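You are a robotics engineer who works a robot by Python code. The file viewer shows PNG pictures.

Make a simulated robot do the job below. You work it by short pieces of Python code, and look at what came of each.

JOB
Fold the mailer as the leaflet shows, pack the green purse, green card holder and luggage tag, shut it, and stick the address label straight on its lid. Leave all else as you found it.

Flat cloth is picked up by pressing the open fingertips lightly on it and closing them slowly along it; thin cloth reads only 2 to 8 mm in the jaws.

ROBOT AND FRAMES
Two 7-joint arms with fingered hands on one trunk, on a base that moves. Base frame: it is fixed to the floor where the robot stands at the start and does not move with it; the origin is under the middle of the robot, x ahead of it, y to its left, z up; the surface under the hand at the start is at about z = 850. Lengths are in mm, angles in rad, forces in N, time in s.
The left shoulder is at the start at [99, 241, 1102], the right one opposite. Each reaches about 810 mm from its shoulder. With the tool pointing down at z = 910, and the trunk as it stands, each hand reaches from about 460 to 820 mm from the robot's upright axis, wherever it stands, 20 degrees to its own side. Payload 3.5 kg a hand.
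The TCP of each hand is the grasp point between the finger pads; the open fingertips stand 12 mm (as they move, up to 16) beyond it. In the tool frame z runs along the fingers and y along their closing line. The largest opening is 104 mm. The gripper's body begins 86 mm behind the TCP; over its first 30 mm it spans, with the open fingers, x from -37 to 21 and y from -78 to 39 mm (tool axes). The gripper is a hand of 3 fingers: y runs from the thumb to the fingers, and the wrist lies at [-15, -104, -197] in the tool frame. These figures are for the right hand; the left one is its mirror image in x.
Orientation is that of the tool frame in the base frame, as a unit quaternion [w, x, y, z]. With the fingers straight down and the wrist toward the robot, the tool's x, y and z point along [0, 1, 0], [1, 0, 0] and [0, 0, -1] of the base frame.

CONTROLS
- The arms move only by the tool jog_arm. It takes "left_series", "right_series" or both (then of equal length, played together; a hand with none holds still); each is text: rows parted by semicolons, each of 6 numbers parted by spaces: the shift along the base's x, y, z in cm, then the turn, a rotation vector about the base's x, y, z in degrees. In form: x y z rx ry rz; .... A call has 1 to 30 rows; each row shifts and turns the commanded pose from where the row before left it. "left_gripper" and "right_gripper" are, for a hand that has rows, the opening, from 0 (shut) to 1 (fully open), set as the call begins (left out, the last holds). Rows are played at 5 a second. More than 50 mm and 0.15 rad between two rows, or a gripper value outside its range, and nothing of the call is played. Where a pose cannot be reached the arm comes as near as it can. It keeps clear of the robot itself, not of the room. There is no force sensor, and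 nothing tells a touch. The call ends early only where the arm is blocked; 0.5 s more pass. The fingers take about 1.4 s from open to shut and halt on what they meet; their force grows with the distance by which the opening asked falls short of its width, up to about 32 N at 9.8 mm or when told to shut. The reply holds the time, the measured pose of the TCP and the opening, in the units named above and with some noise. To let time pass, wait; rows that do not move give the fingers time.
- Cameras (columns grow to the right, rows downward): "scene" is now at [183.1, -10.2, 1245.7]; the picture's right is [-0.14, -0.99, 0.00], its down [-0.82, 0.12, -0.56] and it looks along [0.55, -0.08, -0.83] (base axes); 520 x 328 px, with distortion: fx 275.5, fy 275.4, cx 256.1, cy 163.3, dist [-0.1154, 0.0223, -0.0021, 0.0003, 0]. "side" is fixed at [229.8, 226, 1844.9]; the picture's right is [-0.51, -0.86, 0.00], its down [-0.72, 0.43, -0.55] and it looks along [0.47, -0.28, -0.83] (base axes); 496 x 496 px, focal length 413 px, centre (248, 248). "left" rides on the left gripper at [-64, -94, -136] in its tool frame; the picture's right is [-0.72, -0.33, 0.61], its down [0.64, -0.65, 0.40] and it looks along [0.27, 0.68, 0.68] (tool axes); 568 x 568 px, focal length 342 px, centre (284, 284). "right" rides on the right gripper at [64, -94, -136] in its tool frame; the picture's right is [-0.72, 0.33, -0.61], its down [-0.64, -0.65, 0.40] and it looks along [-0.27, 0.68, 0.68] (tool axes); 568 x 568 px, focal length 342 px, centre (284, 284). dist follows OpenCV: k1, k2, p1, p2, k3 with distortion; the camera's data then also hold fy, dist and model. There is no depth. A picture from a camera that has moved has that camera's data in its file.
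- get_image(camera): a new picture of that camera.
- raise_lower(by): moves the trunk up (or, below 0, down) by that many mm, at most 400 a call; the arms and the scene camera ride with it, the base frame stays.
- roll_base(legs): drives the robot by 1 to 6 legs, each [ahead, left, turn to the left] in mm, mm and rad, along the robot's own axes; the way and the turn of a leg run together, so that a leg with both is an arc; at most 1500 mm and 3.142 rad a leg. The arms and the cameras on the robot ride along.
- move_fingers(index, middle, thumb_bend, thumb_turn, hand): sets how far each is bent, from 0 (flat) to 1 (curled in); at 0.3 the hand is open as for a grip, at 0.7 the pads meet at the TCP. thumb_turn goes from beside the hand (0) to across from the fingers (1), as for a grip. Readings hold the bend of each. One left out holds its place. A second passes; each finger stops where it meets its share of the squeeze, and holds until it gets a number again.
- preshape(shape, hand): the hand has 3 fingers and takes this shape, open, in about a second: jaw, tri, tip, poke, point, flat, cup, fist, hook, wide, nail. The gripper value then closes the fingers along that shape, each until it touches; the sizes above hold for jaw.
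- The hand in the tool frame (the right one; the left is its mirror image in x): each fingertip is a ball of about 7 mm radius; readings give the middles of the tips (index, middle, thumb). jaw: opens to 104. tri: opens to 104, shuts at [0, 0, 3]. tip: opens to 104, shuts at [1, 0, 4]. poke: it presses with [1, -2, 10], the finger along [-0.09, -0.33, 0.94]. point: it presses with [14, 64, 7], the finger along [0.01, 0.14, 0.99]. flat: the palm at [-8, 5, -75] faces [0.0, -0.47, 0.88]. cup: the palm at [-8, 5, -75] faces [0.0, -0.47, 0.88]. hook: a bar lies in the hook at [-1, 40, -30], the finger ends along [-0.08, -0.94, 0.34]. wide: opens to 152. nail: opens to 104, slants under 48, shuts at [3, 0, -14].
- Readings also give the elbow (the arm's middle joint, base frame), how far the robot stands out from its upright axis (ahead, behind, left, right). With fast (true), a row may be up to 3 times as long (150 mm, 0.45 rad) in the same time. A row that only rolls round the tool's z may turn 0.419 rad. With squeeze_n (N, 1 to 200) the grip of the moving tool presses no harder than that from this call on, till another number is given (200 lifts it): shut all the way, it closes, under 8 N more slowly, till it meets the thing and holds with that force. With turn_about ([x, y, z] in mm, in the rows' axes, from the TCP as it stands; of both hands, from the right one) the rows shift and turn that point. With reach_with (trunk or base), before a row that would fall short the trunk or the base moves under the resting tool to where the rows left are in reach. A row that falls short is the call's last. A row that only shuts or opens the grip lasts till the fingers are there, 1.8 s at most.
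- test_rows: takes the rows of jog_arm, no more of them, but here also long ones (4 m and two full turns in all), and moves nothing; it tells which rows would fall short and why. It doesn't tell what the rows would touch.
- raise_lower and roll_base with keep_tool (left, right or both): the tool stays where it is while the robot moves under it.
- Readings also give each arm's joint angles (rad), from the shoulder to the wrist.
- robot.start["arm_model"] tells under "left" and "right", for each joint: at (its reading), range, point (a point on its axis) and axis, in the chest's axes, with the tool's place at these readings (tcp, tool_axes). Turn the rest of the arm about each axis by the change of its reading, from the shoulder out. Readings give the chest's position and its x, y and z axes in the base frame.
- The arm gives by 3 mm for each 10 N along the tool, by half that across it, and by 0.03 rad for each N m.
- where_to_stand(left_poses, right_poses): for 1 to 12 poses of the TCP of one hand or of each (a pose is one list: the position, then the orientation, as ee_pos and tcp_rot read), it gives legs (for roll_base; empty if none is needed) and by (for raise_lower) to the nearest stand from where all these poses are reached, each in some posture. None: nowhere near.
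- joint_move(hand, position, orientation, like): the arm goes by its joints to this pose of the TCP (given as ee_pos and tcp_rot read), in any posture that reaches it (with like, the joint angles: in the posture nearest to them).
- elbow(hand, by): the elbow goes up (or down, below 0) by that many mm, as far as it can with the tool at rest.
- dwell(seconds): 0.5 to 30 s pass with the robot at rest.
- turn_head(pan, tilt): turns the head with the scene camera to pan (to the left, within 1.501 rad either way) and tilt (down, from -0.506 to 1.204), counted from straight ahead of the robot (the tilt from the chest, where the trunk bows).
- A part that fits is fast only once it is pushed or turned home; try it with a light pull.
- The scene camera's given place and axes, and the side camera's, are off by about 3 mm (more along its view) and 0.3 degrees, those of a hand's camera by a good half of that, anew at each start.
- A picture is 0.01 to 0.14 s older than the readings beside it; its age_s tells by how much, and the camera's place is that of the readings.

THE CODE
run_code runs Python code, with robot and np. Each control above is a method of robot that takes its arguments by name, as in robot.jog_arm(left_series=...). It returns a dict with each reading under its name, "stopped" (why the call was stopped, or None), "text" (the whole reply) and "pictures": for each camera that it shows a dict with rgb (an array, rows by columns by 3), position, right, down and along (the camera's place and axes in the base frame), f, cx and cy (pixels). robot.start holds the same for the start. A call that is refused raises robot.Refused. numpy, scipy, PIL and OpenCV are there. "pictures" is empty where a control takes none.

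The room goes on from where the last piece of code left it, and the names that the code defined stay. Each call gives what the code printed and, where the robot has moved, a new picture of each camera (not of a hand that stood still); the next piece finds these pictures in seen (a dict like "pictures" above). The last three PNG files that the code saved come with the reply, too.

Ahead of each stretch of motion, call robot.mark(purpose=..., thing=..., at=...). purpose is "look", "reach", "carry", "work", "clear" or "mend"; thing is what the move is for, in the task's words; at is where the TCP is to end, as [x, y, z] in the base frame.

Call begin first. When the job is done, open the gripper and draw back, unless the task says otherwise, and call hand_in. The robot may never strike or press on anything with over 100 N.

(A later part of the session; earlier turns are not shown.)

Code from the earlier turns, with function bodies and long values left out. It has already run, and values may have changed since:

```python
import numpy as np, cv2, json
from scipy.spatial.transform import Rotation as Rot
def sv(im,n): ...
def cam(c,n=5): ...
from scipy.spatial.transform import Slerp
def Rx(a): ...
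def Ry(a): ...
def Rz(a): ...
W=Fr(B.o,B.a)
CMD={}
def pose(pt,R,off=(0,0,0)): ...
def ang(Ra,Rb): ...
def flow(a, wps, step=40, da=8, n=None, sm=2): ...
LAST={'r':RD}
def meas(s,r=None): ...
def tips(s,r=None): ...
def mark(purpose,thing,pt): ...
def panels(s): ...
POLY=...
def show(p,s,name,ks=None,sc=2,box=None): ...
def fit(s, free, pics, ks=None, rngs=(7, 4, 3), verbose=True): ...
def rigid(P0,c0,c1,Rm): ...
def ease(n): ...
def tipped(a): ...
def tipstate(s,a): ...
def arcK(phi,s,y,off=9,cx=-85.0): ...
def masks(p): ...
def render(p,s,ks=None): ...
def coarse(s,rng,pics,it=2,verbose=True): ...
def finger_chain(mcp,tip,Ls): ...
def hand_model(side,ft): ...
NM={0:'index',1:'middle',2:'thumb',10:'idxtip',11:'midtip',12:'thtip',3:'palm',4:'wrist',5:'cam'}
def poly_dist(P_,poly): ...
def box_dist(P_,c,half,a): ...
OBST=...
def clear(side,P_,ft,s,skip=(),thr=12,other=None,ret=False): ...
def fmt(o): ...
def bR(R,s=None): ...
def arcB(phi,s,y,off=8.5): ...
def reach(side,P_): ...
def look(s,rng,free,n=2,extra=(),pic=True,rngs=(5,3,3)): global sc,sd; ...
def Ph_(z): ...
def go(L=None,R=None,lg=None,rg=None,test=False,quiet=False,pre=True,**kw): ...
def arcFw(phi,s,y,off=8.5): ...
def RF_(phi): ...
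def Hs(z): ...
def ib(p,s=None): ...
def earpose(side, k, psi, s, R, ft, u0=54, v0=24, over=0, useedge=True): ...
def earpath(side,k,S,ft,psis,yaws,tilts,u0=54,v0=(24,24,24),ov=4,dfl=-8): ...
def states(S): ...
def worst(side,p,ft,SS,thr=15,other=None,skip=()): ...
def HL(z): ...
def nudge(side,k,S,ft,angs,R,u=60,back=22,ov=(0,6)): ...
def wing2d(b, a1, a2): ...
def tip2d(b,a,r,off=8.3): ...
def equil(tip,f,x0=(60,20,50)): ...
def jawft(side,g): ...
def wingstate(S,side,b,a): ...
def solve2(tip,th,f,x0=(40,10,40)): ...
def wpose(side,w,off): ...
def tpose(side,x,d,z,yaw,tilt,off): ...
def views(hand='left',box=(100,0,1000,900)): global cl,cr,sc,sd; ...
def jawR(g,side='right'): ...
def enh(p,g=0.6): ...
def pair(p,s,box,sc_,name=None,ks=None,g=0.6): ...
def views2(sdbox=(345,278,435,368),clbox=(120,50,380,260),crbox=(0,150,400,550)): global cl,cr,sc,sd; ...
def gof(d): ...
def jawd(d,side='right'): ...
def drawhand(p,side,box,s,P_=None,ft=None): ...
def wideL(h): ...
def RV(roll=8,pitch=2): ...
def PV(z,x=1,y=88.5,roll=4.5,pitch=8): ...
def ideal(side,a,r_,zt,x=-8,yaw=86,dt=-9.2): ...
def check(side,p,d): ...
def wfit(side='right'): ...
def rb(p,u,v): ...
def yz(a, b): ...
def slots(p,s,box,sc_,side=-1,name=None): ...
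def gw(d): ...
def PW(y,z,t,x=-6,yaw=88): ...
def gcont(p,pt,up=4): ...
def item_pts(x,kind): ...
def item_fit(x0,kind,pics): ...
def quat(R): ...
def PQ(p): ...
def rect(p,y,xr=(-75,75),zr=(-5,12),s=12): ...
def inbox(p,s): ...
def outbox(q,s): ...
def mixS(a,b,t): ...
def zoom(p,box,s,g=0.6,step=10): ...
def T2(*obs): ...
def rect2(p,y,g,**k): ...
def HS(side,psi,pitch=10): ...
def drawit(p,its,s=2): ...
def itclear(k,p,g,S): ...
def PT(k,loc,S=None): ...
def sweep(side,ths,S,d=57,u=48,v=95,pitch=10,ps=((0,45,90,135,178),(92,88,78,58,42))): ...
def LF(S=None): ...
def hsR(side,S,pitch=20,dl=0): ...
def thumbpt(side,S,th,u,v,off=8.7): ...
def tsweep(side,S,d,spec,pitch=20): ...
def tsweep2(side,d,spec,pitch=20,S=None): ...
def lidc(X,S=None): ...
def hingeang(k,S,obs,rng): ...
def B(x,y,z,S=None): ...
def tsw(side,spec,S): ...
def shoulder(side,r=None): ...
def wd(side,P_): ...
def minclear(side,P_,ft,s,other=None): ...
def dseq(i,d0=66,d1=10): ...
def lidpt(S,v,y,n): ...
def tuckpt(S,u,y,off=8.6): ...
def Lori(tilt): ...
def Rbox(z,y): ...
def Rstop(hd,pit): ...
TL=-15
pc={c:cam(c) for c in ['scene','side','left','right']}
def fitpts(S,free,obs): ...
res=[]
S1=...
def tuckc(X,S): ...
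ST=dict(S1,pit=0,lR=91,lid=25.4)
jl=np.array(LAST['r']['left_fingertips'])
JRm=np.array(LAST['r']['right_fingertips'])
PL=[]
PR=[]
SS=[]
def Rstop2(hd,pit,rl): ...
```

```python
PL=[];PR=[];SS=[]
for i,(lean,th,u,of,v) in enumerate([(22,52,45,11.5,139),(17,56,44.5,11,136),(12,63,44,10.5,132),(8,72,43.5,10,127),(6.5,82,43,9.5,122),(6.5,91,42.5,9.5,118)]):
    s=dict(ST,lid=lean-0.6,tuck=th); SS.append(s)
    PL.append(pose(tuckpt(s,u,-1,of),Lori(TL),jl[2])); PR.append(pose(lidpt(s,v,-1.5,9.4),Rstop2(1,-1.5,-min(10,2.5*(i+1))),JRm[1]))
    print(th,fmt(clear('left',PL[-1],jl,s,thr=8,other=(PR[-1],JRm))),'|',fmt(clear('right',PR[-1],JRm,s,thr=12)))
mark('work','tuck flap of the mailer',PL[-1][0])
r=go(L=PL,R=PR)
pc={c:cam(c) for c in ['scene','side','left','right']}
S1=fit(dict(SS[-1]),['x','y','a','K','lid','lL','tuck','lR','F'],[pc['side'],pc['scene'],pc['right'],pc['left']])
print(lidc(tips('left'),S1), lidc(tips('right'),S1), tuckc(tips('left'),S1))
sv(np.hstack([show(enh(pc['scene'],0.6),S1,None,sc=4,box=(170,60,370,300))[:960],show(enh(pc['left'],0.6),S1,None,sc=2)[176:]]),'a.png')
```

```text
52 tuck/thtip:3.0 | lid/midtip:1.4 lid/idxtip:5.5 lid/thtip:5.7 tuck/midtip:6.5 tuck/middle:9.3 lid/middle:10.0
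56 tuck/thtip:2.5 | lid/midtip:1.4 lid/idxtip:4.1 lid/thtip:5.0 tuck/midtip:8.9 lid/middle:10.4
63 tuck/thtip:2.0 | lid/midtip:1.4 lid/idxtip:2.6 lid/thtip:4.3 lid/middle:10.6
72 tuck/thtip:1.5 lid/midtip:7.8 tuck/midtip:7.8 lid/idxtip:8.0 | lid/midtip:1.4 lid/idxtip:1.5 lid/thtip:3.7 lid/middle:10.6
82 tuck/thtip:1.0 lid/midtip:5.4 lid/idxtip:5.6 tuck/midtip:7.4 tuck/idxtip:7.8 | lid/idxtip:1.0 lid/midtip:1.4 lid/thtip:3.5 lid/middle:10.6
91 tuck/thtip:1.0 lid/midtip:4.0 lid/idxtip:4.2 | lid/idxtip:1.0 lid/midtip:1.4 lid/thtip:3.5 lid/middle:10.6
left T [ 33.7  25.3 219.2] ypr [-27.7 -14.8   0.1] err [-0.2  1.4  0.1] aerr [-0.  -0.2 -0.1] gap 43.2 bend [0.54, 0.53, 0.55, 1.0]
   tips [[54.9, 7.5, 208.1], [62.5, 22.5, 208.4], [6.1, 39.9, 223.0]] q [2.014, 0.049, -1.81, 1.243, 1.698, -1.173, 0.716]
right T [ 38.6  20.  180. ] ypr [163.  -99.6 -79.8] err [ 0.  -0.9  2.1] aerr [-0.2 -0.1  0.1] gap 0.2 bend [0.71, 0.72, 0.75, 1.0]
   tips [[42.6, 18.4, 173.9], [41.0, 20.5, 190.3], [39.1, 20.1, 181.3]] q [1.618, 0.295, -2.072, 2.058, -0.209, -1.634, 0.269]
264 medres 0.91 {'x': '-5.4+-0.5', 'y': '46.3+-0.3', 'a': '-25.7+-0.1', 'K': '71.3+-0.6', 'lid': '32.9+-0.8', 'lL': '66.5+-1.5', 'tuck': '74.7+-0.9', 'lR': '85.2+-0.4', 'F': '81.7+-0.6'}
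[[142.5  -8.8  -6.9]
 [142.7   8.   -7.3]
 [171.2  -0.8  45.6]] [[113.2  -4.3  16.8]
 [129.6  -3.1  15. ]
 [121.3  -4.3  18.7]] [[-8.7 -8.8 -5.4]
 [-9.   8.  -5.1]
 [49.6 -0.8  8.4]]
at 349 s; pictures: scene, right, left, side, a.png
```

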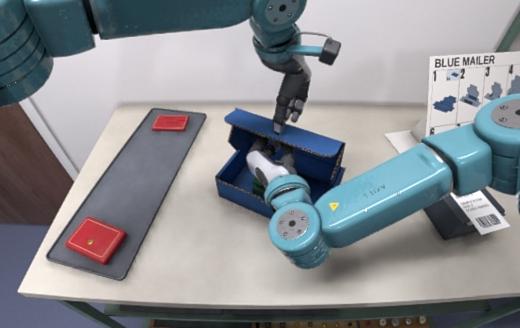

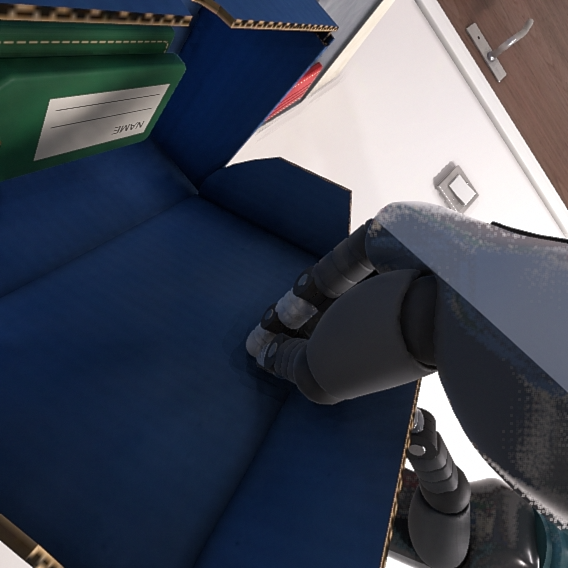

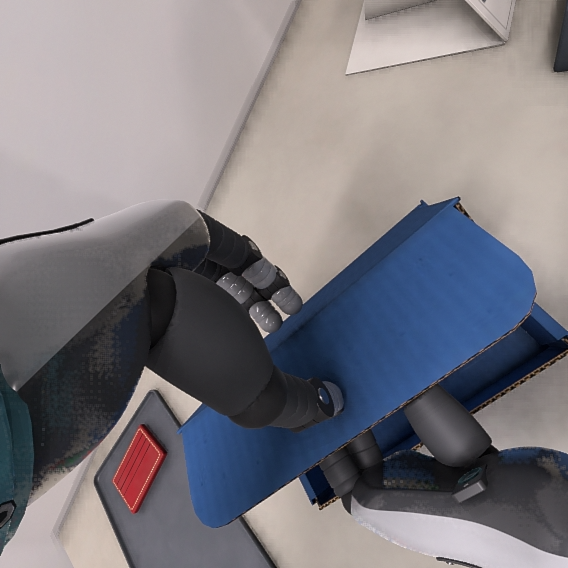

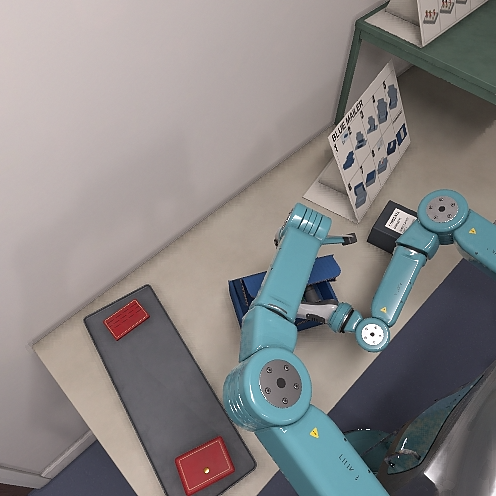

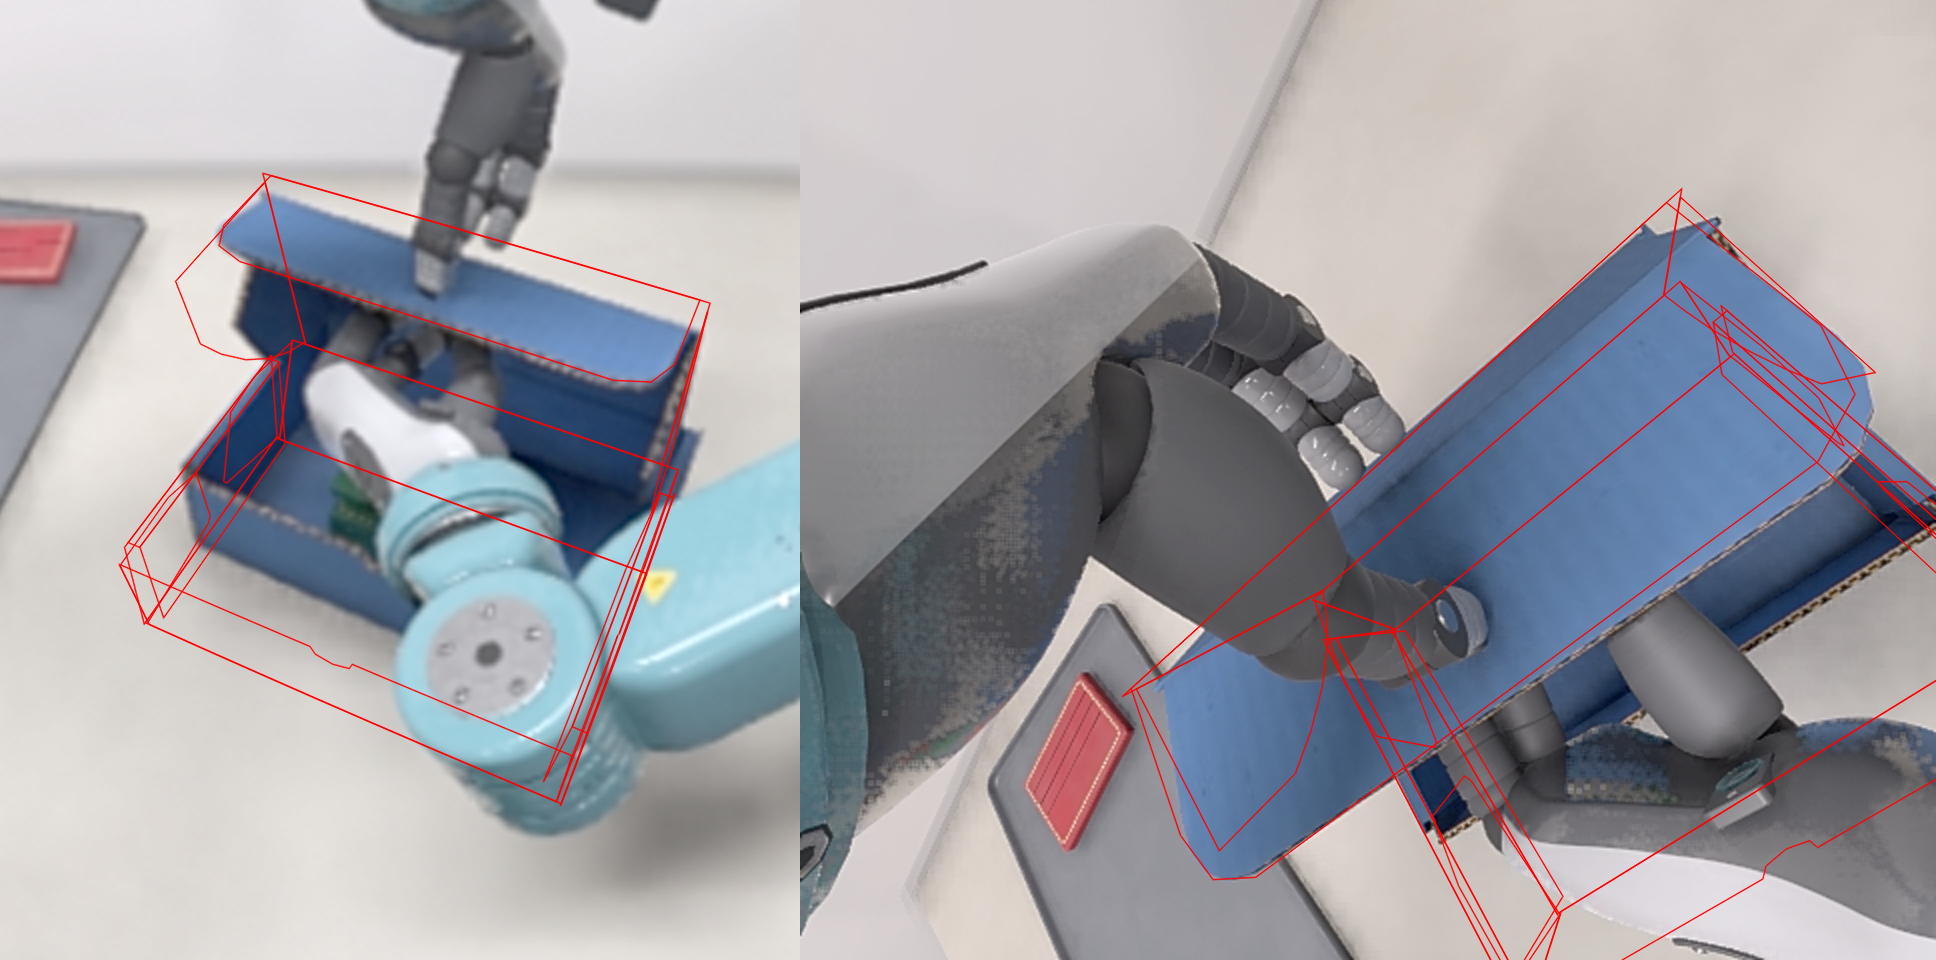

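```python
res=[]
for sh in (45,55,65):
    c=B(sh,0,0,ST); s0=dict(ST,x=c[0],y=c[1],K=90,lid=6+sh*0.42,tuck=90-sh*0.55)
    res.append(fit(s0,['x','y','a','K','lid','lL','tuck','F'],[pc['side'],pc['scene'],pc['right'],pc['left']]))
S1=res[1]
print(lidc(tips('left'),S1), lidc(tips('right'),S1), tuckc(tips('left'),S1))
sv(np.hstack([show(enh(pc['scene'],0.6),S1,None,sc=4,box=(170,60,370,300))[:960],show(enh(pc['left'],0.6),S1,None,sc=2)[176:]]),'a.png')
print([ (k,B(*p,S1).round()) for k,p in (('BR',(77,-121,0)),('BL',(77,121,0)),('FR',(-77,-121,0)),('FL',(-77,121,0)))])
```

```text
603 medres 0.34 {'x': '43.5+-0.3', 'y': '21.8+-0.2', 'a': '-27.3+-0.1', 'K': '89.3+-0.2', 'lid': '29.7+-0.3', 'lL': '91.1+-0.9', 'tuck': '49.1+-0.4', 'F': '83.1+-0.3'}
615 medres 0.36 {'x': '43.5+-0.3', 'y': '22.0+-0.2', 'a': '-27.3+-0.1', 'K': '89.3+-0.2', 'lid': '29.8+-0.3', 'lL': '91.8+-0.7', 'tuck': '49.2+-0.4', 'F': '86.4+-0.3'}
604 medres 0.34 {'x': '43.5+-0.3', 'y': '21.9+-0.2', 'a': '-27.3+-0.1', 'K': '89.3+-0.2', 'lid': '29.8+-0.3', 'lL': '91.4+-0.7', 'tuck': '49.0+-0.4', 'F': '83.6+-0.8'}
[[148.5  -7.6 -12.9]
 [148.8   9.2 -13. ]
 [189.8  -1.2  30.7]] [[126.3  -3.5  17.7]
 [141.8  -2.5  11.7]
 [134.7  -3.7  17.4]] [[-10.8  -7.6   7.3]
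 [-10.6   9.2   7.6]
 [ 49.2  -1.2  10.1]]
[('BR', array([  56., -121.,    0.])), ('BL', array([167.,  94.,   0.])), ('FR', array([-80., -50.,   0.])), ('FL', array([ 31., 165.,   0.]))]
at 349 s; pictures: a.png
```

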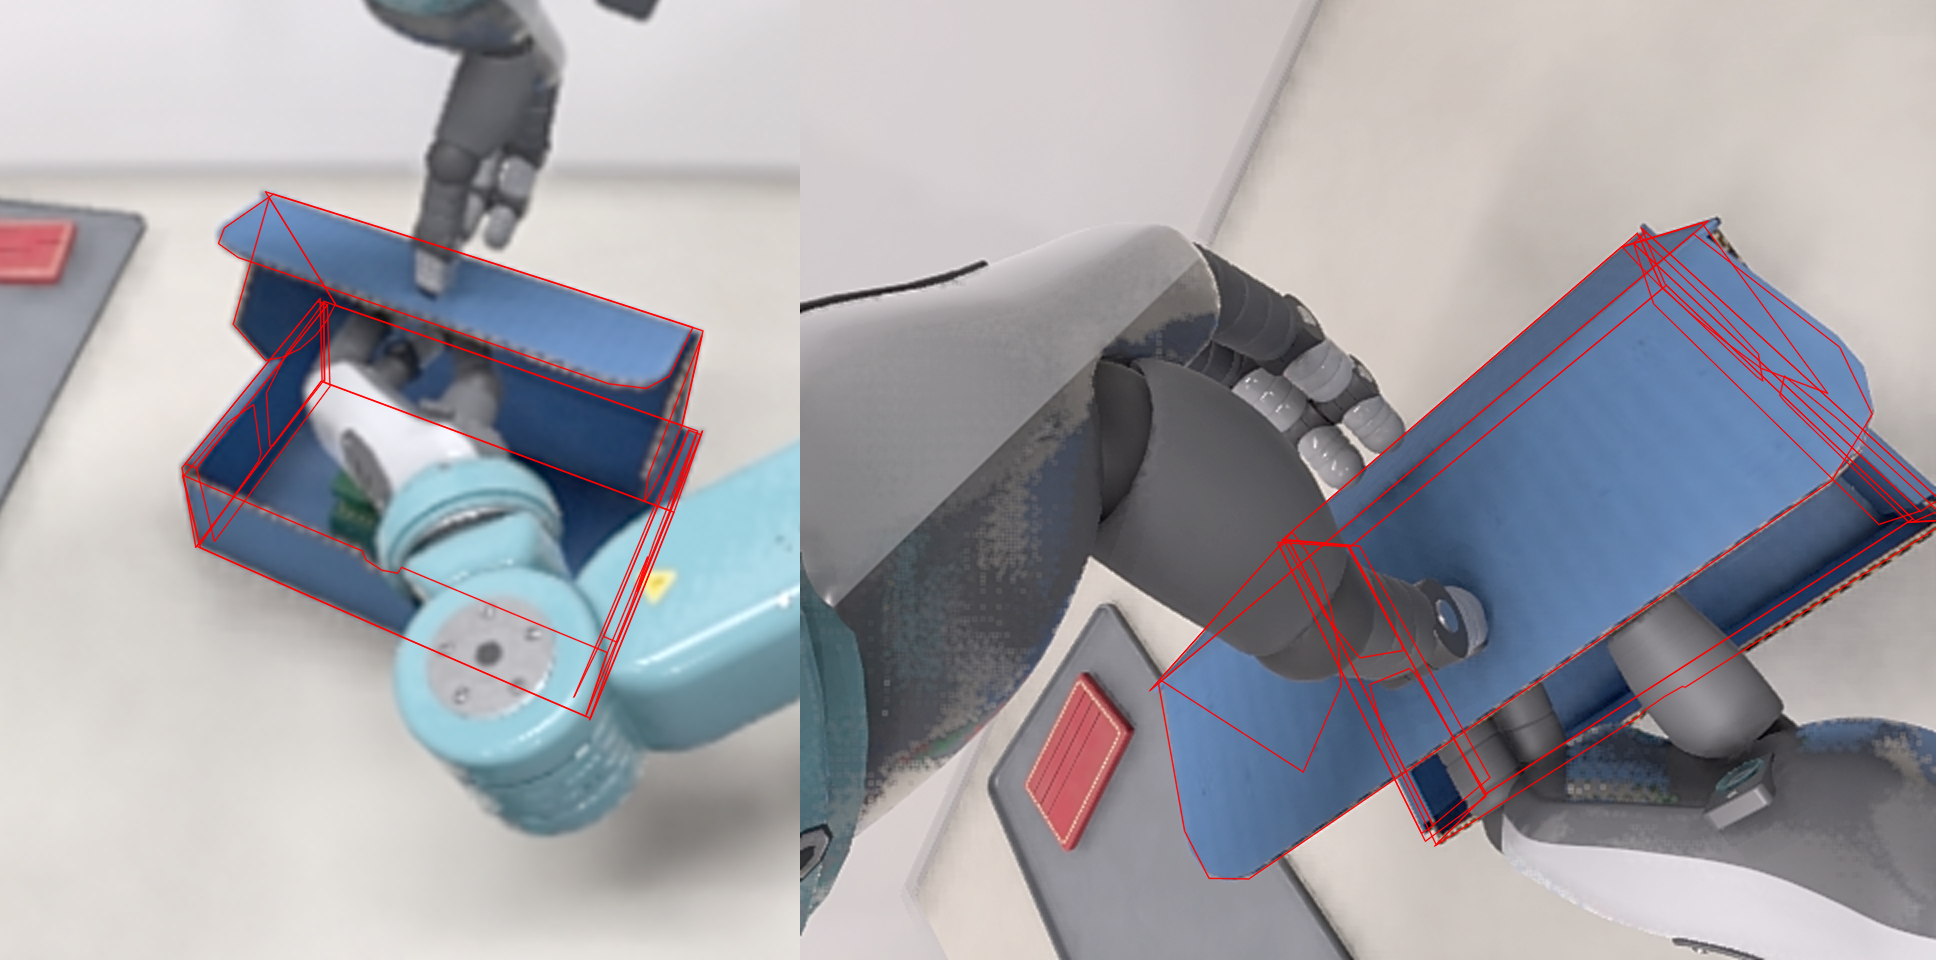

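```python
ST=dict(S1,F=84,lR=91); A=ST['a']; CMD['left']=meas('left'); CMD['right']=meas('right')
jl=np.array(LAST['r']['left_fingertips'])
shR=shoulder('right'); shL=shoulder('left')
SR=dict(ST,tuck=31,lid=30)   # relaxed
tc=tuckc(tips('left'),ST)[2]; print(tc)
Lrel=pose(tuckpt(SR,tc[0]+2.7,tc[1],9.5),CMD['left'][1],jl[2]); print(ib(CMD['left'][0],ST),ib(Lrel[0],ST))
DR=80; jr=jawd(DR)
def Rback(roll,tilt,yaw=0):
    return Rz(A)@Rz(yaw)@Ry(roll)@Rx(tilt)@np.c_[[-1,0,0],[0,1,0],[0,0,-1]]
for roll,tilt in ((10,8),(14,8),(14,15),(8,15)):
    for yaw in np.arange(-10,10,.5):
        Rb=Rback(roll,tilt,yaw); t=(Rz(-A)@Rb@jr.T).T
        if t[0,0]<=t[2,0]: y0=yaw
        else: 
            if 'y0' in dir(): pass
    ys=np.arange(-12,12,.25); e=[abs(((Rz(-A)@Rback(roll,tilt,y)@jr.T).T)[0,0]-((Rz(-A)@Rback(roll,tilt,y)@jr.T).T)[2,0]) for y in ys]; yaw=ys[int(np.argmin(e))]
    Rb=Rback(roll,tilt,yaw); P_=pose(B(76.7+1+8.6,-3,50),Rb,(jr[0]+jr[2])/2)
    print(roll,tilt,yaw,(Rz(-A)@Rb)[:,2].round(2),ib(P_[0]+jr@Rb.T,ST).round(1).tolist(),round(wd('right',P_)),round(wd('right',(P_[0]+B(15,0,0)-B(0,0,0),Rb))),fmt(clear('right',P_,jr,SR,thr=25,other=(Lrel,jl))))
```

```text
[49.2 -1.2 10.1]
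[-10.2  -1.5 219.2] [ -4.9  -1.5 233.1]
10 8 -3.0 [-0.2  0.1 -1. ] [[86.3, 36.7, 55.7], [103.4, 35.9, 52.9], [86.3, -42.7, 44.3]] 547 560 K/thumb:-5.3 lid/thumb:-4.8 K/thtip:-4.3 lid/thtip:-1.8 K/idxtip:0.9 K/index:2.5 lid/index:2.6 lid/idxtip:2.6 lid/cam:4.6 lR/cam:4.6 tuck/cam:15.3 K/midtip:18.0 K/middle:20.5 lid/middle:20.7 lid/midtip:20.7
14 8 -2.25 [-0.2  0.1 -1. ] [[86.2, 36.7, 55.8], [103.0, 36.1, 51.9], [86.4, -42.7, 44.2]] 560 573 K/thumb:-3.5 K/thtip:-2.5 lid/thumb:-2.5 lid/thtip:-0.6 K/idxtip:0.8 K/index:3.5 lid/index:3.5 lid/idxtip:3.5 lid/cam:15.3 lR/cam:15.3 K/midtip:17.7 K/middle:21.0 lid/middle:21.5 lid/midtip:21.5
14 15 -0.75 [-0.2  0.3 -0.9] [[86.3, 35.7, 60.5], [103.2, 35.5, 56.5], [86.3, -41.7, 39.5]] 555 568 K/thumb:-3.6 K/thtip:-2.6 lid/thumb:-1.8 K/idxtip:0.9 lid/idxtip:2.8 K/index:4.0 lid/index:4.0 lid/thtip:4.1 K/midtip:17.7 lid/cam:18.1 lR/cam:18.1 lid/midtip:20.3 K/middle:21.1 lid/middle:21.1
8 15 -2.25 [-0.1  0.3 -1. ] [[86.3, 35.7, 60.4], [103.4, 35.1, 58.2], [86.3, -41.7, 39.6]] 536 548 K/thumb:-6.1 lid/thumb:-5.6 K/thtip:-5.1 K/idxtip:0.8 lid/idxtip:2.0 K/index:2.5 lid/index:2.5 lid/thtip:3.4 lid/cam:7.7 lR/cam:7.7 K/midtip:18.0 lid/midtip:19.4 K/middle:19.9 lid/middle:19.9
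at 349 s; pictures: none, as the robot has not moved
```

```python
def shiftS(S,dx,**kw):
    c=B(dx,0,0,S); return dict(S,x=c[0],y=c[1],**kw)
def Lpose(s,tilt,u,off=9.2,y=-1.2): return pose(tuckpt(s,u,y,off),Lori(tilt),jl[2])
def uroll(s,tilt): return 49.2-8.5*np.radians((s['K']-90+s['lid']+s['tuck']-tilt)-(78.3+15))
N=19
seq=[(0,30,40,-15),(0,30,31,-15)]+[(0,30,31,-15)]*3
for f in np.linspace(0,1,11)[1:]:
    g=f*f*(3-2*f); seq.append((-30*g,30+20*g,31,-15+15*g))
seq+=[seq[-1]]*(N-len(seq))
SS=[shiftS(ST,dx,lid=ld,tuck=th) for dx,ld,th,tl in seq]
PL=[Lpose(s,q[3],uroll(s,q[3])) for s,q in zip(SS,seq)]
SE=SS[-1]
Rb=Rback(12,4,-0.5); Rpre=pose(B(76.7+1+9+16,-14,55,SE),Rb,(jr[0]+jr[2])/2)
Rm=CMD['right']; sl=Slerp([0,1],Rot.from_matrix([Rm[1],Rb]))
Rw=[(B(-40,-8,172),sl(0.02).as_matrix()),(B(-92,-40,170),sl(0.08).as_matrix()),(B(-100,-150,165),sl(0.33).as_matrix()),(B(-35,-205,150),sl(0.6).as_matrix()),(B(55,-195,105),sl(0.85).as_matrix()),(B(95,-130,70),sl(0.97).as_matrix()),Rpre]
PR=flow(Rm,Rw,step=45,da=8,n=N,sm=1)
for i in range(N):
    d=min(DR,10+14*max(0,i-0.7))
    print(i,ib(PL[i][0],ST).round(),ib(PR[i][0],ST).round(),round(np.linalg.norm(PR[i][0]-(PR[i-1][0] if i else Rm[0]))),round(ang(PR[i][1],PR[i-1][1] if i else Rm[1]),1),round(wd('left',PL[i])),round(wd('right',PR[i])),'L',fmt(clear('left',PL[i],jl,SS[i],thr=6,other=(PR[i],jawd(d)))),'R',fmt(clear('right',PR[i],jawd(d),SS[i],thr=20)))
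go(L=PL,R=PR,test=True)
```

```text
0 [ -9.  -1. 225.] [-41. -13. 174.] 39 2.3 508 329 L tuck/thtip:0.7 R 
1 [ -5.  -1. 233.] [-71. -31. 171.] 36 4.1 512 301 L tuck/thtip:0.7 R 
2 [ -5.  -1. 233.] [-89. -56. 169.] 31 5.6 512 270 L tuck/thtip:0.7 R 
3 [ -5.  -1. 233.] [-95. -85. 168.] 29 7.1 512 237 L tuck/thtip:0.7 R 
4 [ -5.  -1. 233.] [ -97. -115.  167.] 30 7.1 512 207 L tuck/thtip:0.7 R 
5 [ -7.  -1. 232.] [ -96. -141.  165.] 27 7.1 508 184 L tuck/thtip:0.7 R 
6 [-14.  -1. 229.] [ -86. -160.  162.] 22 7.1 497 178 L tuck/thtip:0.7 R 
7 [-23.  -1. 225.] [ -71. -175.  158.] 21 7.1 481 188 L tuck/thtip:0.7 R 
8 [-34.  -1. 220.] [ -54. -189.  154.] 22 7.1 461 207 L tuck/thtip:0.7 R 
9 [-46.  -1. 214.] [ -37. -199.  149.] 21 7.1 440 236 L tuck/thtip:0.7 R 
10 [-58.  -1. 208.] [ -15. -202.  140.] 24 7.1 419 275 L tuck/thtip:0.7 R 
11 [-68.  -1. 202.] [   9. -200.  128.] 27 7.1 401 320 L tuck/thtip:0.7 R 
12 [-76.  -1. 197.] [  33. -197.  116.] 27 7.1 386 367 L tuck/thtip:0.7 R 
13 [-82.  -1. 193.] [  56. -186.  102.] 29 6.9 376 415 L tuck/thtip:0.7 R 
14 [-84.  -1. 192.] [  76. -161.   87.] 35 5.9 373 460 L tuck/thtip:0.7 R oR/idxtip:16.7 K/idxtip:17.7 KR/idxtip:18.4 sR/idxtip:19.6
15 [-84.  -1. 192.] [  88. -129.   73.] 38 5.9 373 501 L tuck/thtip:0.7 R 
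16 [-84.  -1. 192.] [ 89. -92.  66.] 38 1.2 373 518 L tuck/thtip:0.7 R 
17 [-84.  -1. 192.] [ 83. -53.  62.] 40 1.1 373 531 L tuck/thtip:0.7 R 
18 [-84.  -1. 192.] [ 77. -14.  58.] 40 1.1 373 547 L tuck/thtip:0.7 R K/thumb:14.7 lid/thumb:14.7 K/idxtip:15.2 K/thtip:15.7 lid/thtip:15.7 lid/idxtip:17.0 K/index:17.2 lid/index:17.2
right hand would fall short: row 4, 5, 7, 8, 9 (row 4: the arm would meet the robot's body; short by 30.0 mm and 0.122 rad; another posture of the arm reaches the last pose; with reach_with the robot looks for a place from which the rows are in reach)
left fingertips at the last pose, as now bent (base frame): [[532.0, -87.0, 1037.0], [536.0, -70.0, 1037.0], [475.0, -67.0, 1037.0]]
right fingertips at the last pose, as now bent (base frame): [[655.0, -120.0, 905.0], [670.0, -126.0, 904.0], [661.0, -124.0, 906.0]]
at 349 s; pictures: scene, side
```

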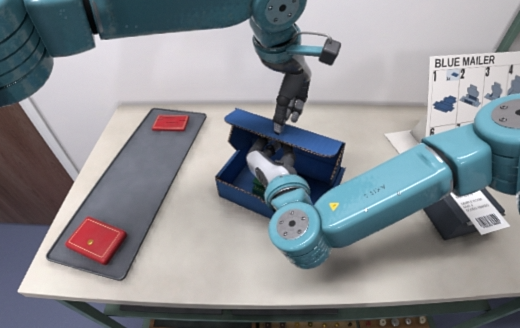

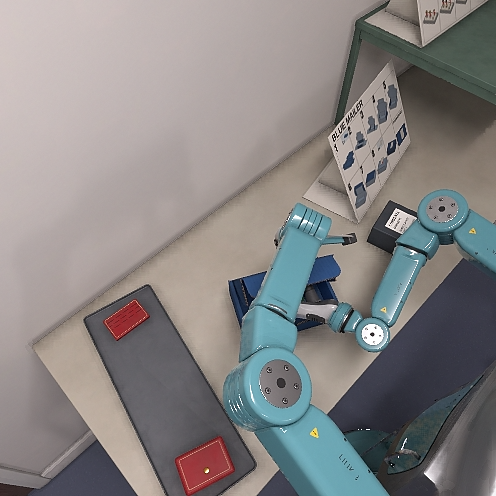

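```python
import time
def mkclear(side,ft,s,keys=None):
    Hm=hand_model(side,ft); M=panels(s); keys=keys or ['lid','tuck','lR','F','K','oR','sR']
    def f(P_):
        X=P_[0]+Hm[:,:3]@P_[1].T
        return min((poly_dist((X-M[k][:3,3])@M[k][:3,:3],POLY[k])-Hm[:,3]-1).min() for k in keys)
    return f
CL=[mkclear('right',jawd(min(DR,10+14*max(0,i-0.7))),SS[i]) for i in range(N)]
def mkpath(x):
    w=[(B(*x[5*i:5*i+3]),Rz(x[5*i+4])@sl(float(np.clip(x[5*i+3]/100,0,1))).as_matrix()) for i in range(4)]
    return flow(Rm,[(B(-38,-8,172),sl(0.02).as_matrix())]+w+[Rpre],step=45,da=8,n=N,sm=1)
def cost(x,v=False):
    P_=mkpath(x); Q=[Rm]+P_
    cl=np.array([CL[i](P_[i]) for i in range(N-1)]); w=np.array([wd('right',q) for q in P_])
    ds=np.array([np.linalg.norm(a[0]-b[0]) for a,b in zip(Q[:-1],Q[1:])]); da=np.array([ang(a[1],b[1]) for a,b in zip(Q[:-1],Q[1:])])
    X=np.array([q[0] for q in Q]); acc=np.linalg.norm(np.diff(X,2,axis=0),axis=1)
    c=ds.sum()*0.05+da.sum()*0.15+(np.maximum(0,20-cl[1:])**2).sum()+(np.maximum(0,262-w)**2).sum()*0.3+(np.maximum(0,da-8.2)**2).sum()*50+(np.maximum(0,ds-47)**2).sum()*5+(acc**2).sum()*0.005
    if v: print('cl',cl.round(),'\nwd',w.round(),'\nds',ds.round(),'\nda',da.round(1))
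    return c
x=np.array([-85,-60,165,20,12, -80,-165,160,50,28, 20,-190,120,80,15, 85,-130,70,97,2],float); c=cost(x); t0=time.time(); rng=np.random.default_rng(0); sg=np.tile([8,8,8,4,4],4)*1.0; n=0
while time.time()-t0<25:
    y=x+sg*rng.normal(size=20)*(rng.random(20)<0.3); cy=cost(y); n+=1
    if cy<c: x,c=y,cy
print(n,c,x.round().reshape(4,5)); cost(x,True); PR=mkpath(x)
for i in range(N): print(i,ib(PR[i][0],ST).round(),fmt(clear('right',PR[i],jawd(min(DR,10+14*max(0,i-0.7))),SS[i],thr=22,other=(PL[i],jl))))
go(L=PL,R=PR,test=True)
```

```text
671 57.51173827555559 [[ -66.  -48.  193.   40.   19.]
 [ -66. -166.  164.   60.   41.]
 [  19. -200.  127.   79.   30.]
 [ 111. -153.   91.  106.   15.]]
cl [19. 29. 30. 31. 29. 25. 21. 32. 25. 22. 20. 26. 30. 32. 26. 34. 31. 23.] 
wd [329. 304. 285. 272. 266. 263. 262. 269. 288. 316. 350. 391. 433. 476. 518. 547. 547. 545. 547.] 
ds [29. 15. 10. 10. 10. 15. 27. 34. 32. 29. 31. 32. 31. 32. 32. 30. 39. 46. 46.] 
da [3.8 8.2 8.2 8.2 8.2 8.2 8.2 8.2 8.2 6.5 8.2 8.2 8.1 8.2 8.2 7.2 4.6 4.6 4.6]
0 [-32. -10. 176.] tuck/midtip:19.5
1 [-45. -17. 177.] 
2 [-50. -25. 181.] 
3 [-55. -33. 185.] 
4 [-61. -40. 189.] 
5 [-65. -55. 190.] 
6 [-66. -81. 185.] lR/thtip:20.7
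7 [ -66. -115.  177.] 
8 [ -62. -146.  168.] 
9 [ -48. -169.  158.] lR/midtip:21.6 tuck/middle:22.0
10 [ -23. -183.  145.] lR/middle:20.4 lR/midtip:20.4
11 [   5. -191.  133.] 
12 [  34. -189.  121.] 
13 [  61. -178.  110.] 
14 [  87. -163.  100.] leaflet/wrist:3.5
15 [ 101. -138.   89.] leaflet/wrist:2.2
16 [  98. -101.   79.] 
17 [ 87. -57.  68.] 
18 [ 77. -14.  58.] K/thumb:14.7 lid/thumb:14.7 K/idxtip:15.2 K/thtip:15.7 lid/thtip:15.7 lid/idxtip:17.0 K/index:17.2 lid/index:17.2
every row is in reach
left fingertips at the last pose, as now bent (base frame): [[532.0, -87.0, 1037.0], [536.0, -70.0, 1037.0], [475.0, -67.0, 1037.0]]
right fingertips at the last pose, as now bent (base frame): [[654.0, -120.0, 905.0], [669.0, -126.0, 903.0], [661.0, -124.0, 906.0]]
at 349 s; pictures: scene, side
```

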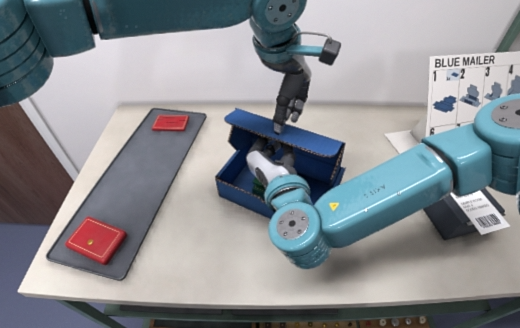

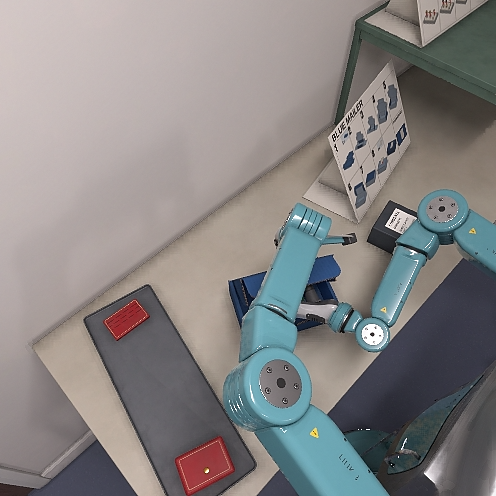

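```python
HmR=hand_model('right',jr)
def obcl(P_):
    X=P_[0]+HmR[:,:3]@P_[1].T
    return min((box_dist(X,*OBST[k])-HmR[:,3]).min() for k in ('leaflet','disp'))
cost0=cost
def cost2(x):
    P_=mkpath(x); return cost0(x)+0.3*(np.maximum(0,55-np.array([obcl(q) for q in P_[10:]]))**2).sum()
x[15:]=[80,-135,80,95,0]; x[14]=18; c=cost2(x); t0=time.time(); n=0
while time.time()-t0<40:
    y=x+sg*rng.normal(size=20)*(rng.random(20)<0.3)*rng.choice([0.4,1]); cy=cost2(y); n+=1
    if cy<c: x,c=y,cy
print(n,c,x.round().reshape(4,5)); cost0(x,True); PR=mkpath(x); print([round(obcl(q)) for q in PR])
for i in range(N): print(i,ib(PR[i][0],ST).round(),(PR[i][0]+PR[i][1]@[-15,-104,-197]).round(),fmt(clear('right',PR[i],jawd(min(DR,10+14*max(0,i-0.7))),SS[i],thr=22,other=(PL[i],jl))))
go(L=PL,R=PR,test=True); print(W.l(np.array(LAST['r']['right_elbow'])))
```

```text
994 54.924335294232975 [[ -66.  -57.  193.   42.   21.]
 [ -57. -161.  170.   56.   41.]
 [   9. -215.  131.   73.   22.]
 [  88. -134.   93.   87.   -4.]]
cl [20. 29. 30. 31. 29. 25. 20. 26. 20. 20. 26. 35. 36. 31. 21. 24. 25. 20.] 
wd [329. 303. 283. 270. 263. 262. 263. 270. 291. 308. 327. 351. 375. 398. 424. 447. 478. 512. 547.] 
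ds [29. 15. 11. 11. 11. 14. 24. 34. 34. 30. 29. 27. 24. 29. 32. 33. 38. 44. 46.] 
da [3.8 8.1 8.1 8.1 8.1 8.1 7.8 8.1 8.1 5.9 8.1 8.1 8.  8.1 8.1 8.1 4.9 5.2 5.2]
[303, 302, 297, 292, 288, 279, 256, 225, 196, 173, 145, 120, 106, 89, 73, 68, 74, 94, 117]
0 [-31. -11. 176.] [-209.   23.  215.] tuck/midtip:19.5
1 [-44. -19. 177.] [-217.    7.  242.] 
2 [-49. -27. 180.] [-215.  -13.  270.] 
3 [-54. -36. 184.] [-209.  -34.  295.] 
4 [-59. -45. 188.] [-200.  -55.  318.] 
5 [-63. -58. 190.] [-188.  -81.  335.] 
6 [-63. -82. 187.] [-177. -117.  345.] lR/thtip:20.2
7 [ -61. -115.  180.] [-164. -161.  347.] 
8 [ -55. -148.  172.] [-146. -203.  346.] tuck/middle:19.7
9 [ -41. -172.  161.] [-133. -229.  341.] tuck/middle:20.3 lR/midtip:20.5
10 [ -22. -190.  149.] [-119. -248.  335.] 
11 [  -2. -202.  137.] [ -99. -264.  327.] 
12 [  19. -200.  126.] [ -76. -269.  318.] 
13 [  40. -183.  116.] [ -52. -263.  308.] 
14 [  61. -161.  105.] [ -25. -252.  298.] lid/idxtip:20.8 lR/idxtip:20.8 oR/idxtip:21.7
15 [  78. -135.   95.] [   0. -235.  287.] 
16 [  83. -100.   83.] [  33. -214.  274.] 
17 [ 81. -58.  71.] [  66. -186.  258.] K/idxtip:20.0 lid/idxtip:20.1 K/thtip:20.3 lid/thtip:20.3 K/thumb:20.7 lid/thumb:20.7 lR/thumb:21.6
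18 [ 77. -14.  58.] [  98. -155.  240.] K/thumb:14.7 lid/thumb:14.7 K/idxtip:15.2 K/thtip:15.7 lid/thtip:15.7 lid/idxtip:17.0 K/index:17.2 lid/index:17.2
every row is in reach
left fingertips at the last pose, as now bent (base frame): [[532.0, -87.0, 1037.0], [536.0, -70.0, 1037.0], [475.0, -67.0, 1037.0]]
right fingertips at the last pose, as now bent (base frame): [[654.0, -121.0, 904.0], [669.0, -127.0, 903.0], [661.0, -124.0, 906.0]]
[-139.2 -229.   327.7]
at 349 s; pictures: scene, side
```

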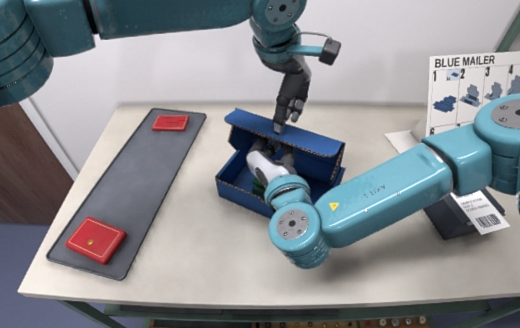

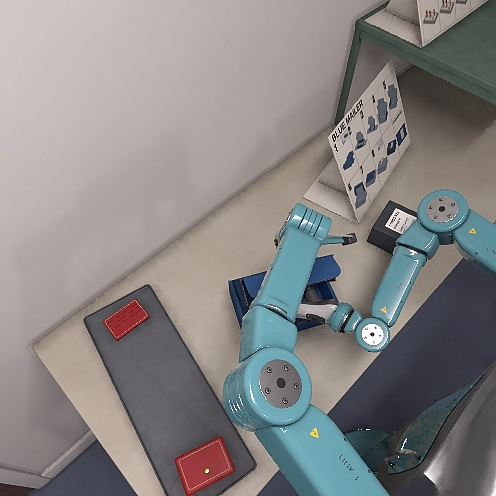

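```python
mark('reach','back wall of the mailer',PR[-1][0])
r=go(L=PL[:13],R=PR[:13],rg=gof(DR))
pc={c:cam(c) for c in ['scene','side','left','right']}
S1=fit(dict(SS[12]),['x','y','a','K','lid','lL','tuck','lR','F'],[pc['side'],pc['scene'],pc['right'],pc['left']])
print({k:round(float(SS[12][k]),1) for k in ('x','y','a','K','lid','tuck')})
print(lidc(tips('left'),S1), tuckc(tips('left'),S1))
sv(np.hstack([show(enh(pc['scene'],0.6),S1,None,sc=4,box=(170,60,370,300))[:960],show(enh(pc['left'],0.6),S1,None,sc=2)[176:]]),'a.png')
```

```text
left T [-24.8  55.7 196.6] ypr [-27.3  -1.5  -0. ] err [ 0.2 -0.1 -0.3] aerr [-0.1 -0.1 -0. ] gap 44.0 bend [0.54, 0.53, 0.53, 1.0]
   tips [[-1.8, 37.2, 192.1], [5.7, 52.2, 192.3], [-50.6, 69.7, 194.4]] q [2.126, 0.29, -1.939, 1.892, 1.278, -0.962, 1.288]
right T [ -30.6 -164.1  124.6] ypr [ 83.1   1.3 -13.7] err [ 0.6  0.3 -1.5] aerr [-0.2  0.3  0. ] gap 63.7 bend [0.45, 0.45, 0.47, 0.99]
   tips [[-31.5, -122.9, 120.0], [-14.8, -125.9, 124.1], [-34.8, -204.1, 120.5]] q [1.984, 1.148, -2.089, 1.937, 2.012, -0.679, -1.025]
493 medres 0.54 {'x': '31.5+-0.6', 'y': '27.8+-0.3', 'a': '-27.4+-0.1', 'K': '78.2+-0.7', 'lid': '70.8+-0.8', 'lL': '85.3+-0.9', 'tuck': '14.7+-4.8', 'lR': '61.0+-2.5', 'F': '69.5+-0.5'}
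{'x': 19.6, 'y': 34.3, 'a': -27.3, 'K': 89.3, 'lid': 47.9, 'tuck': 31.0}
[[169.9  -7.  -39.6]
 [170.3   9.8 -39.6]
 [221.   -0.6 -11.6]] [[ 9.2 -7.  43.4]
 [ 9.5  9.8 43.5]
 [65.7 -0.6 29.2]]
at 352 s; pictures: scene, right, left, side, a.png
```

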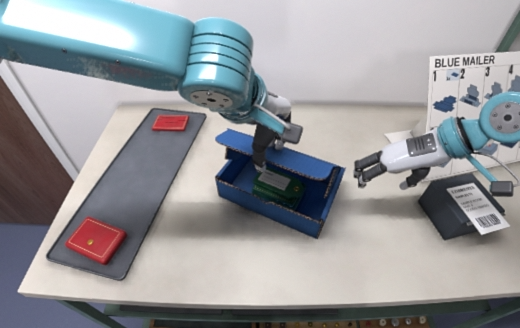

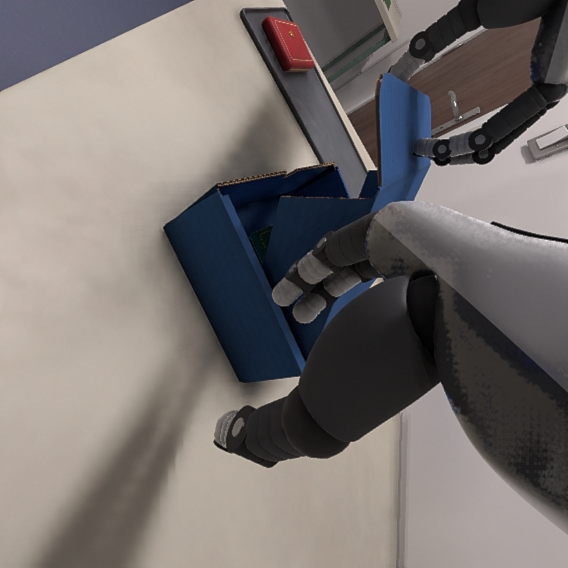

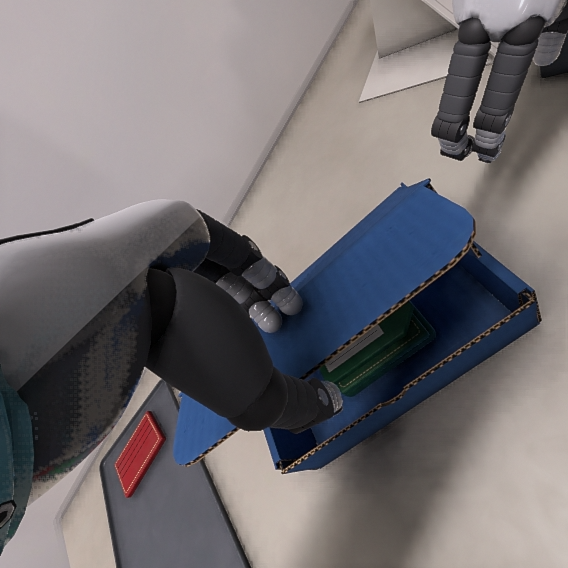

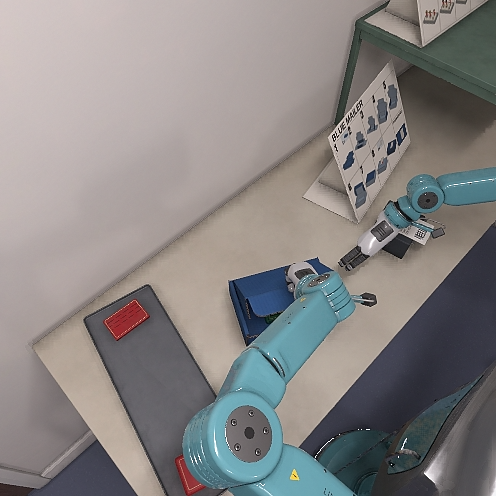

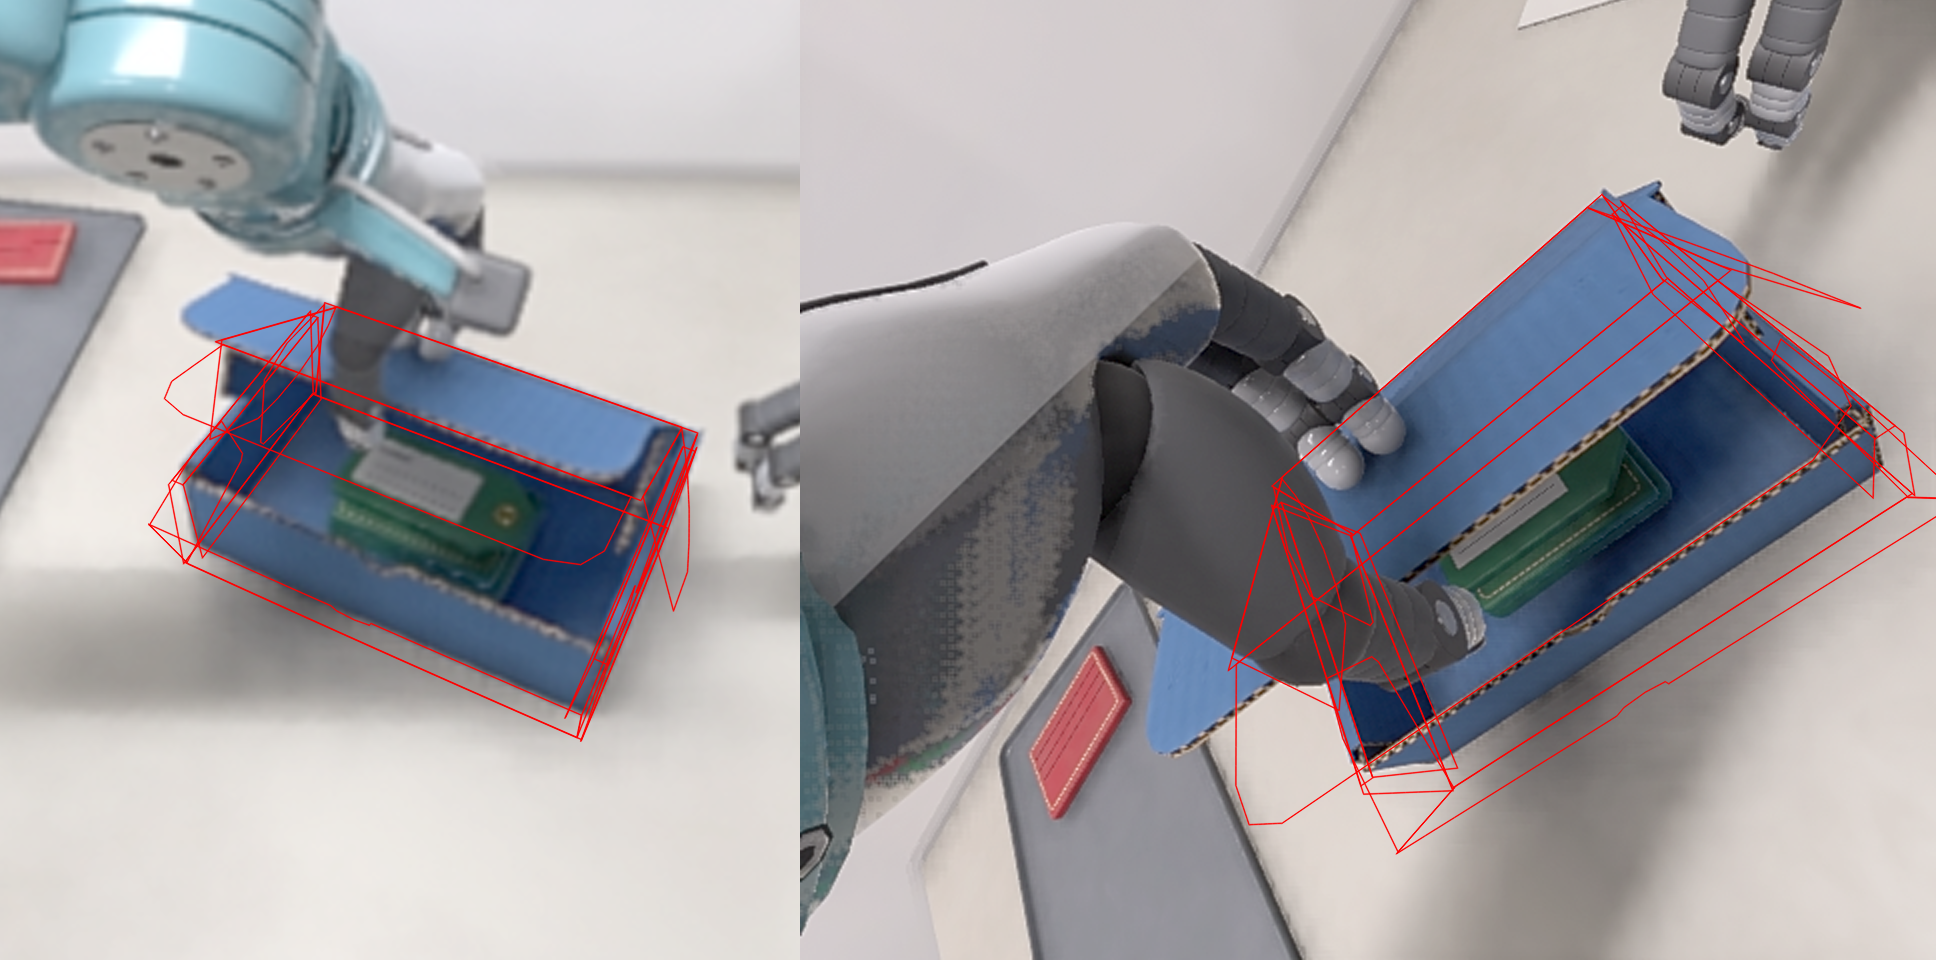

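```python
res=[]
for ld,th in ((42,30),(46,28),(40,36)):
    res.append(fit(dict(ST,lid=ld,tuck=th),['x','y','a','K','lid','lL','tuck','lR','F'],[pc['side'],pc['scene'],pc['right'],pc['left']]))
S1=res[0]
print(lidc(tips('left'),S1), tuckc(tips('left'),S1))
sv(np.hstack([show(enh(pc['scene'],0.6),S1,None,sc=4,box=(170,60,370,300))[:960],show(enh(pc['left'],0.6),S1,None,sc=2)[176:]]),'a.png')
sv(show(enh(pc['right'],0.5),S1,None,sc=3,box=(140,40,480,400)),'b.png')
```

```text
797 medres 0.34 {'x': '43.1+-0.1', 'y': '21.9+-0.1', 'a': '-27.4+-0.0', 'K': '89.8+-0.1', 'lid': '45.2+-0.2', 'lL': '91.4+-1.7', 'tuck': '27.7+-1.1', 'lR': '94.3+-1.1', 'F': '84.8+-0.3'}
805 medres 0.35 {'x': '43.1+-0.1', 'y': '22.0+-0.1', 'a': '-27.4+-0.0', 'K': '89.8+-0.1', 'lid': '45.2+-0.2', 'lL': '91.6+-1.1', 'tuck': '30.1+-0.4', 'lR': '94.3+-1.1', 'F': '84.7+-0.3'}
792 medres 0.35 {'x': '43.1+-0.1', 'y': '21.9+-0.1', 'a': '-27.4+-0.0', 'K': '89.7+-0.1', 'lid': '45.3+-0.2', 'lL': '91.3+-1.3', 'tuck': '23.3+-2.1', 'lR': '71.7+-1.6', 'F': '84.8+-0.3'}
[[172.5  -7.1   2.7]
 [172.8   9.7   2.8]
 [215.3  -0.6  42.3]] [[21.2 -7.1  8. ]
 [21.5  9.7  8.2]
 [77.5 -0.6 -7.1]]
at 352 s; pictures: a.png, b.png
```

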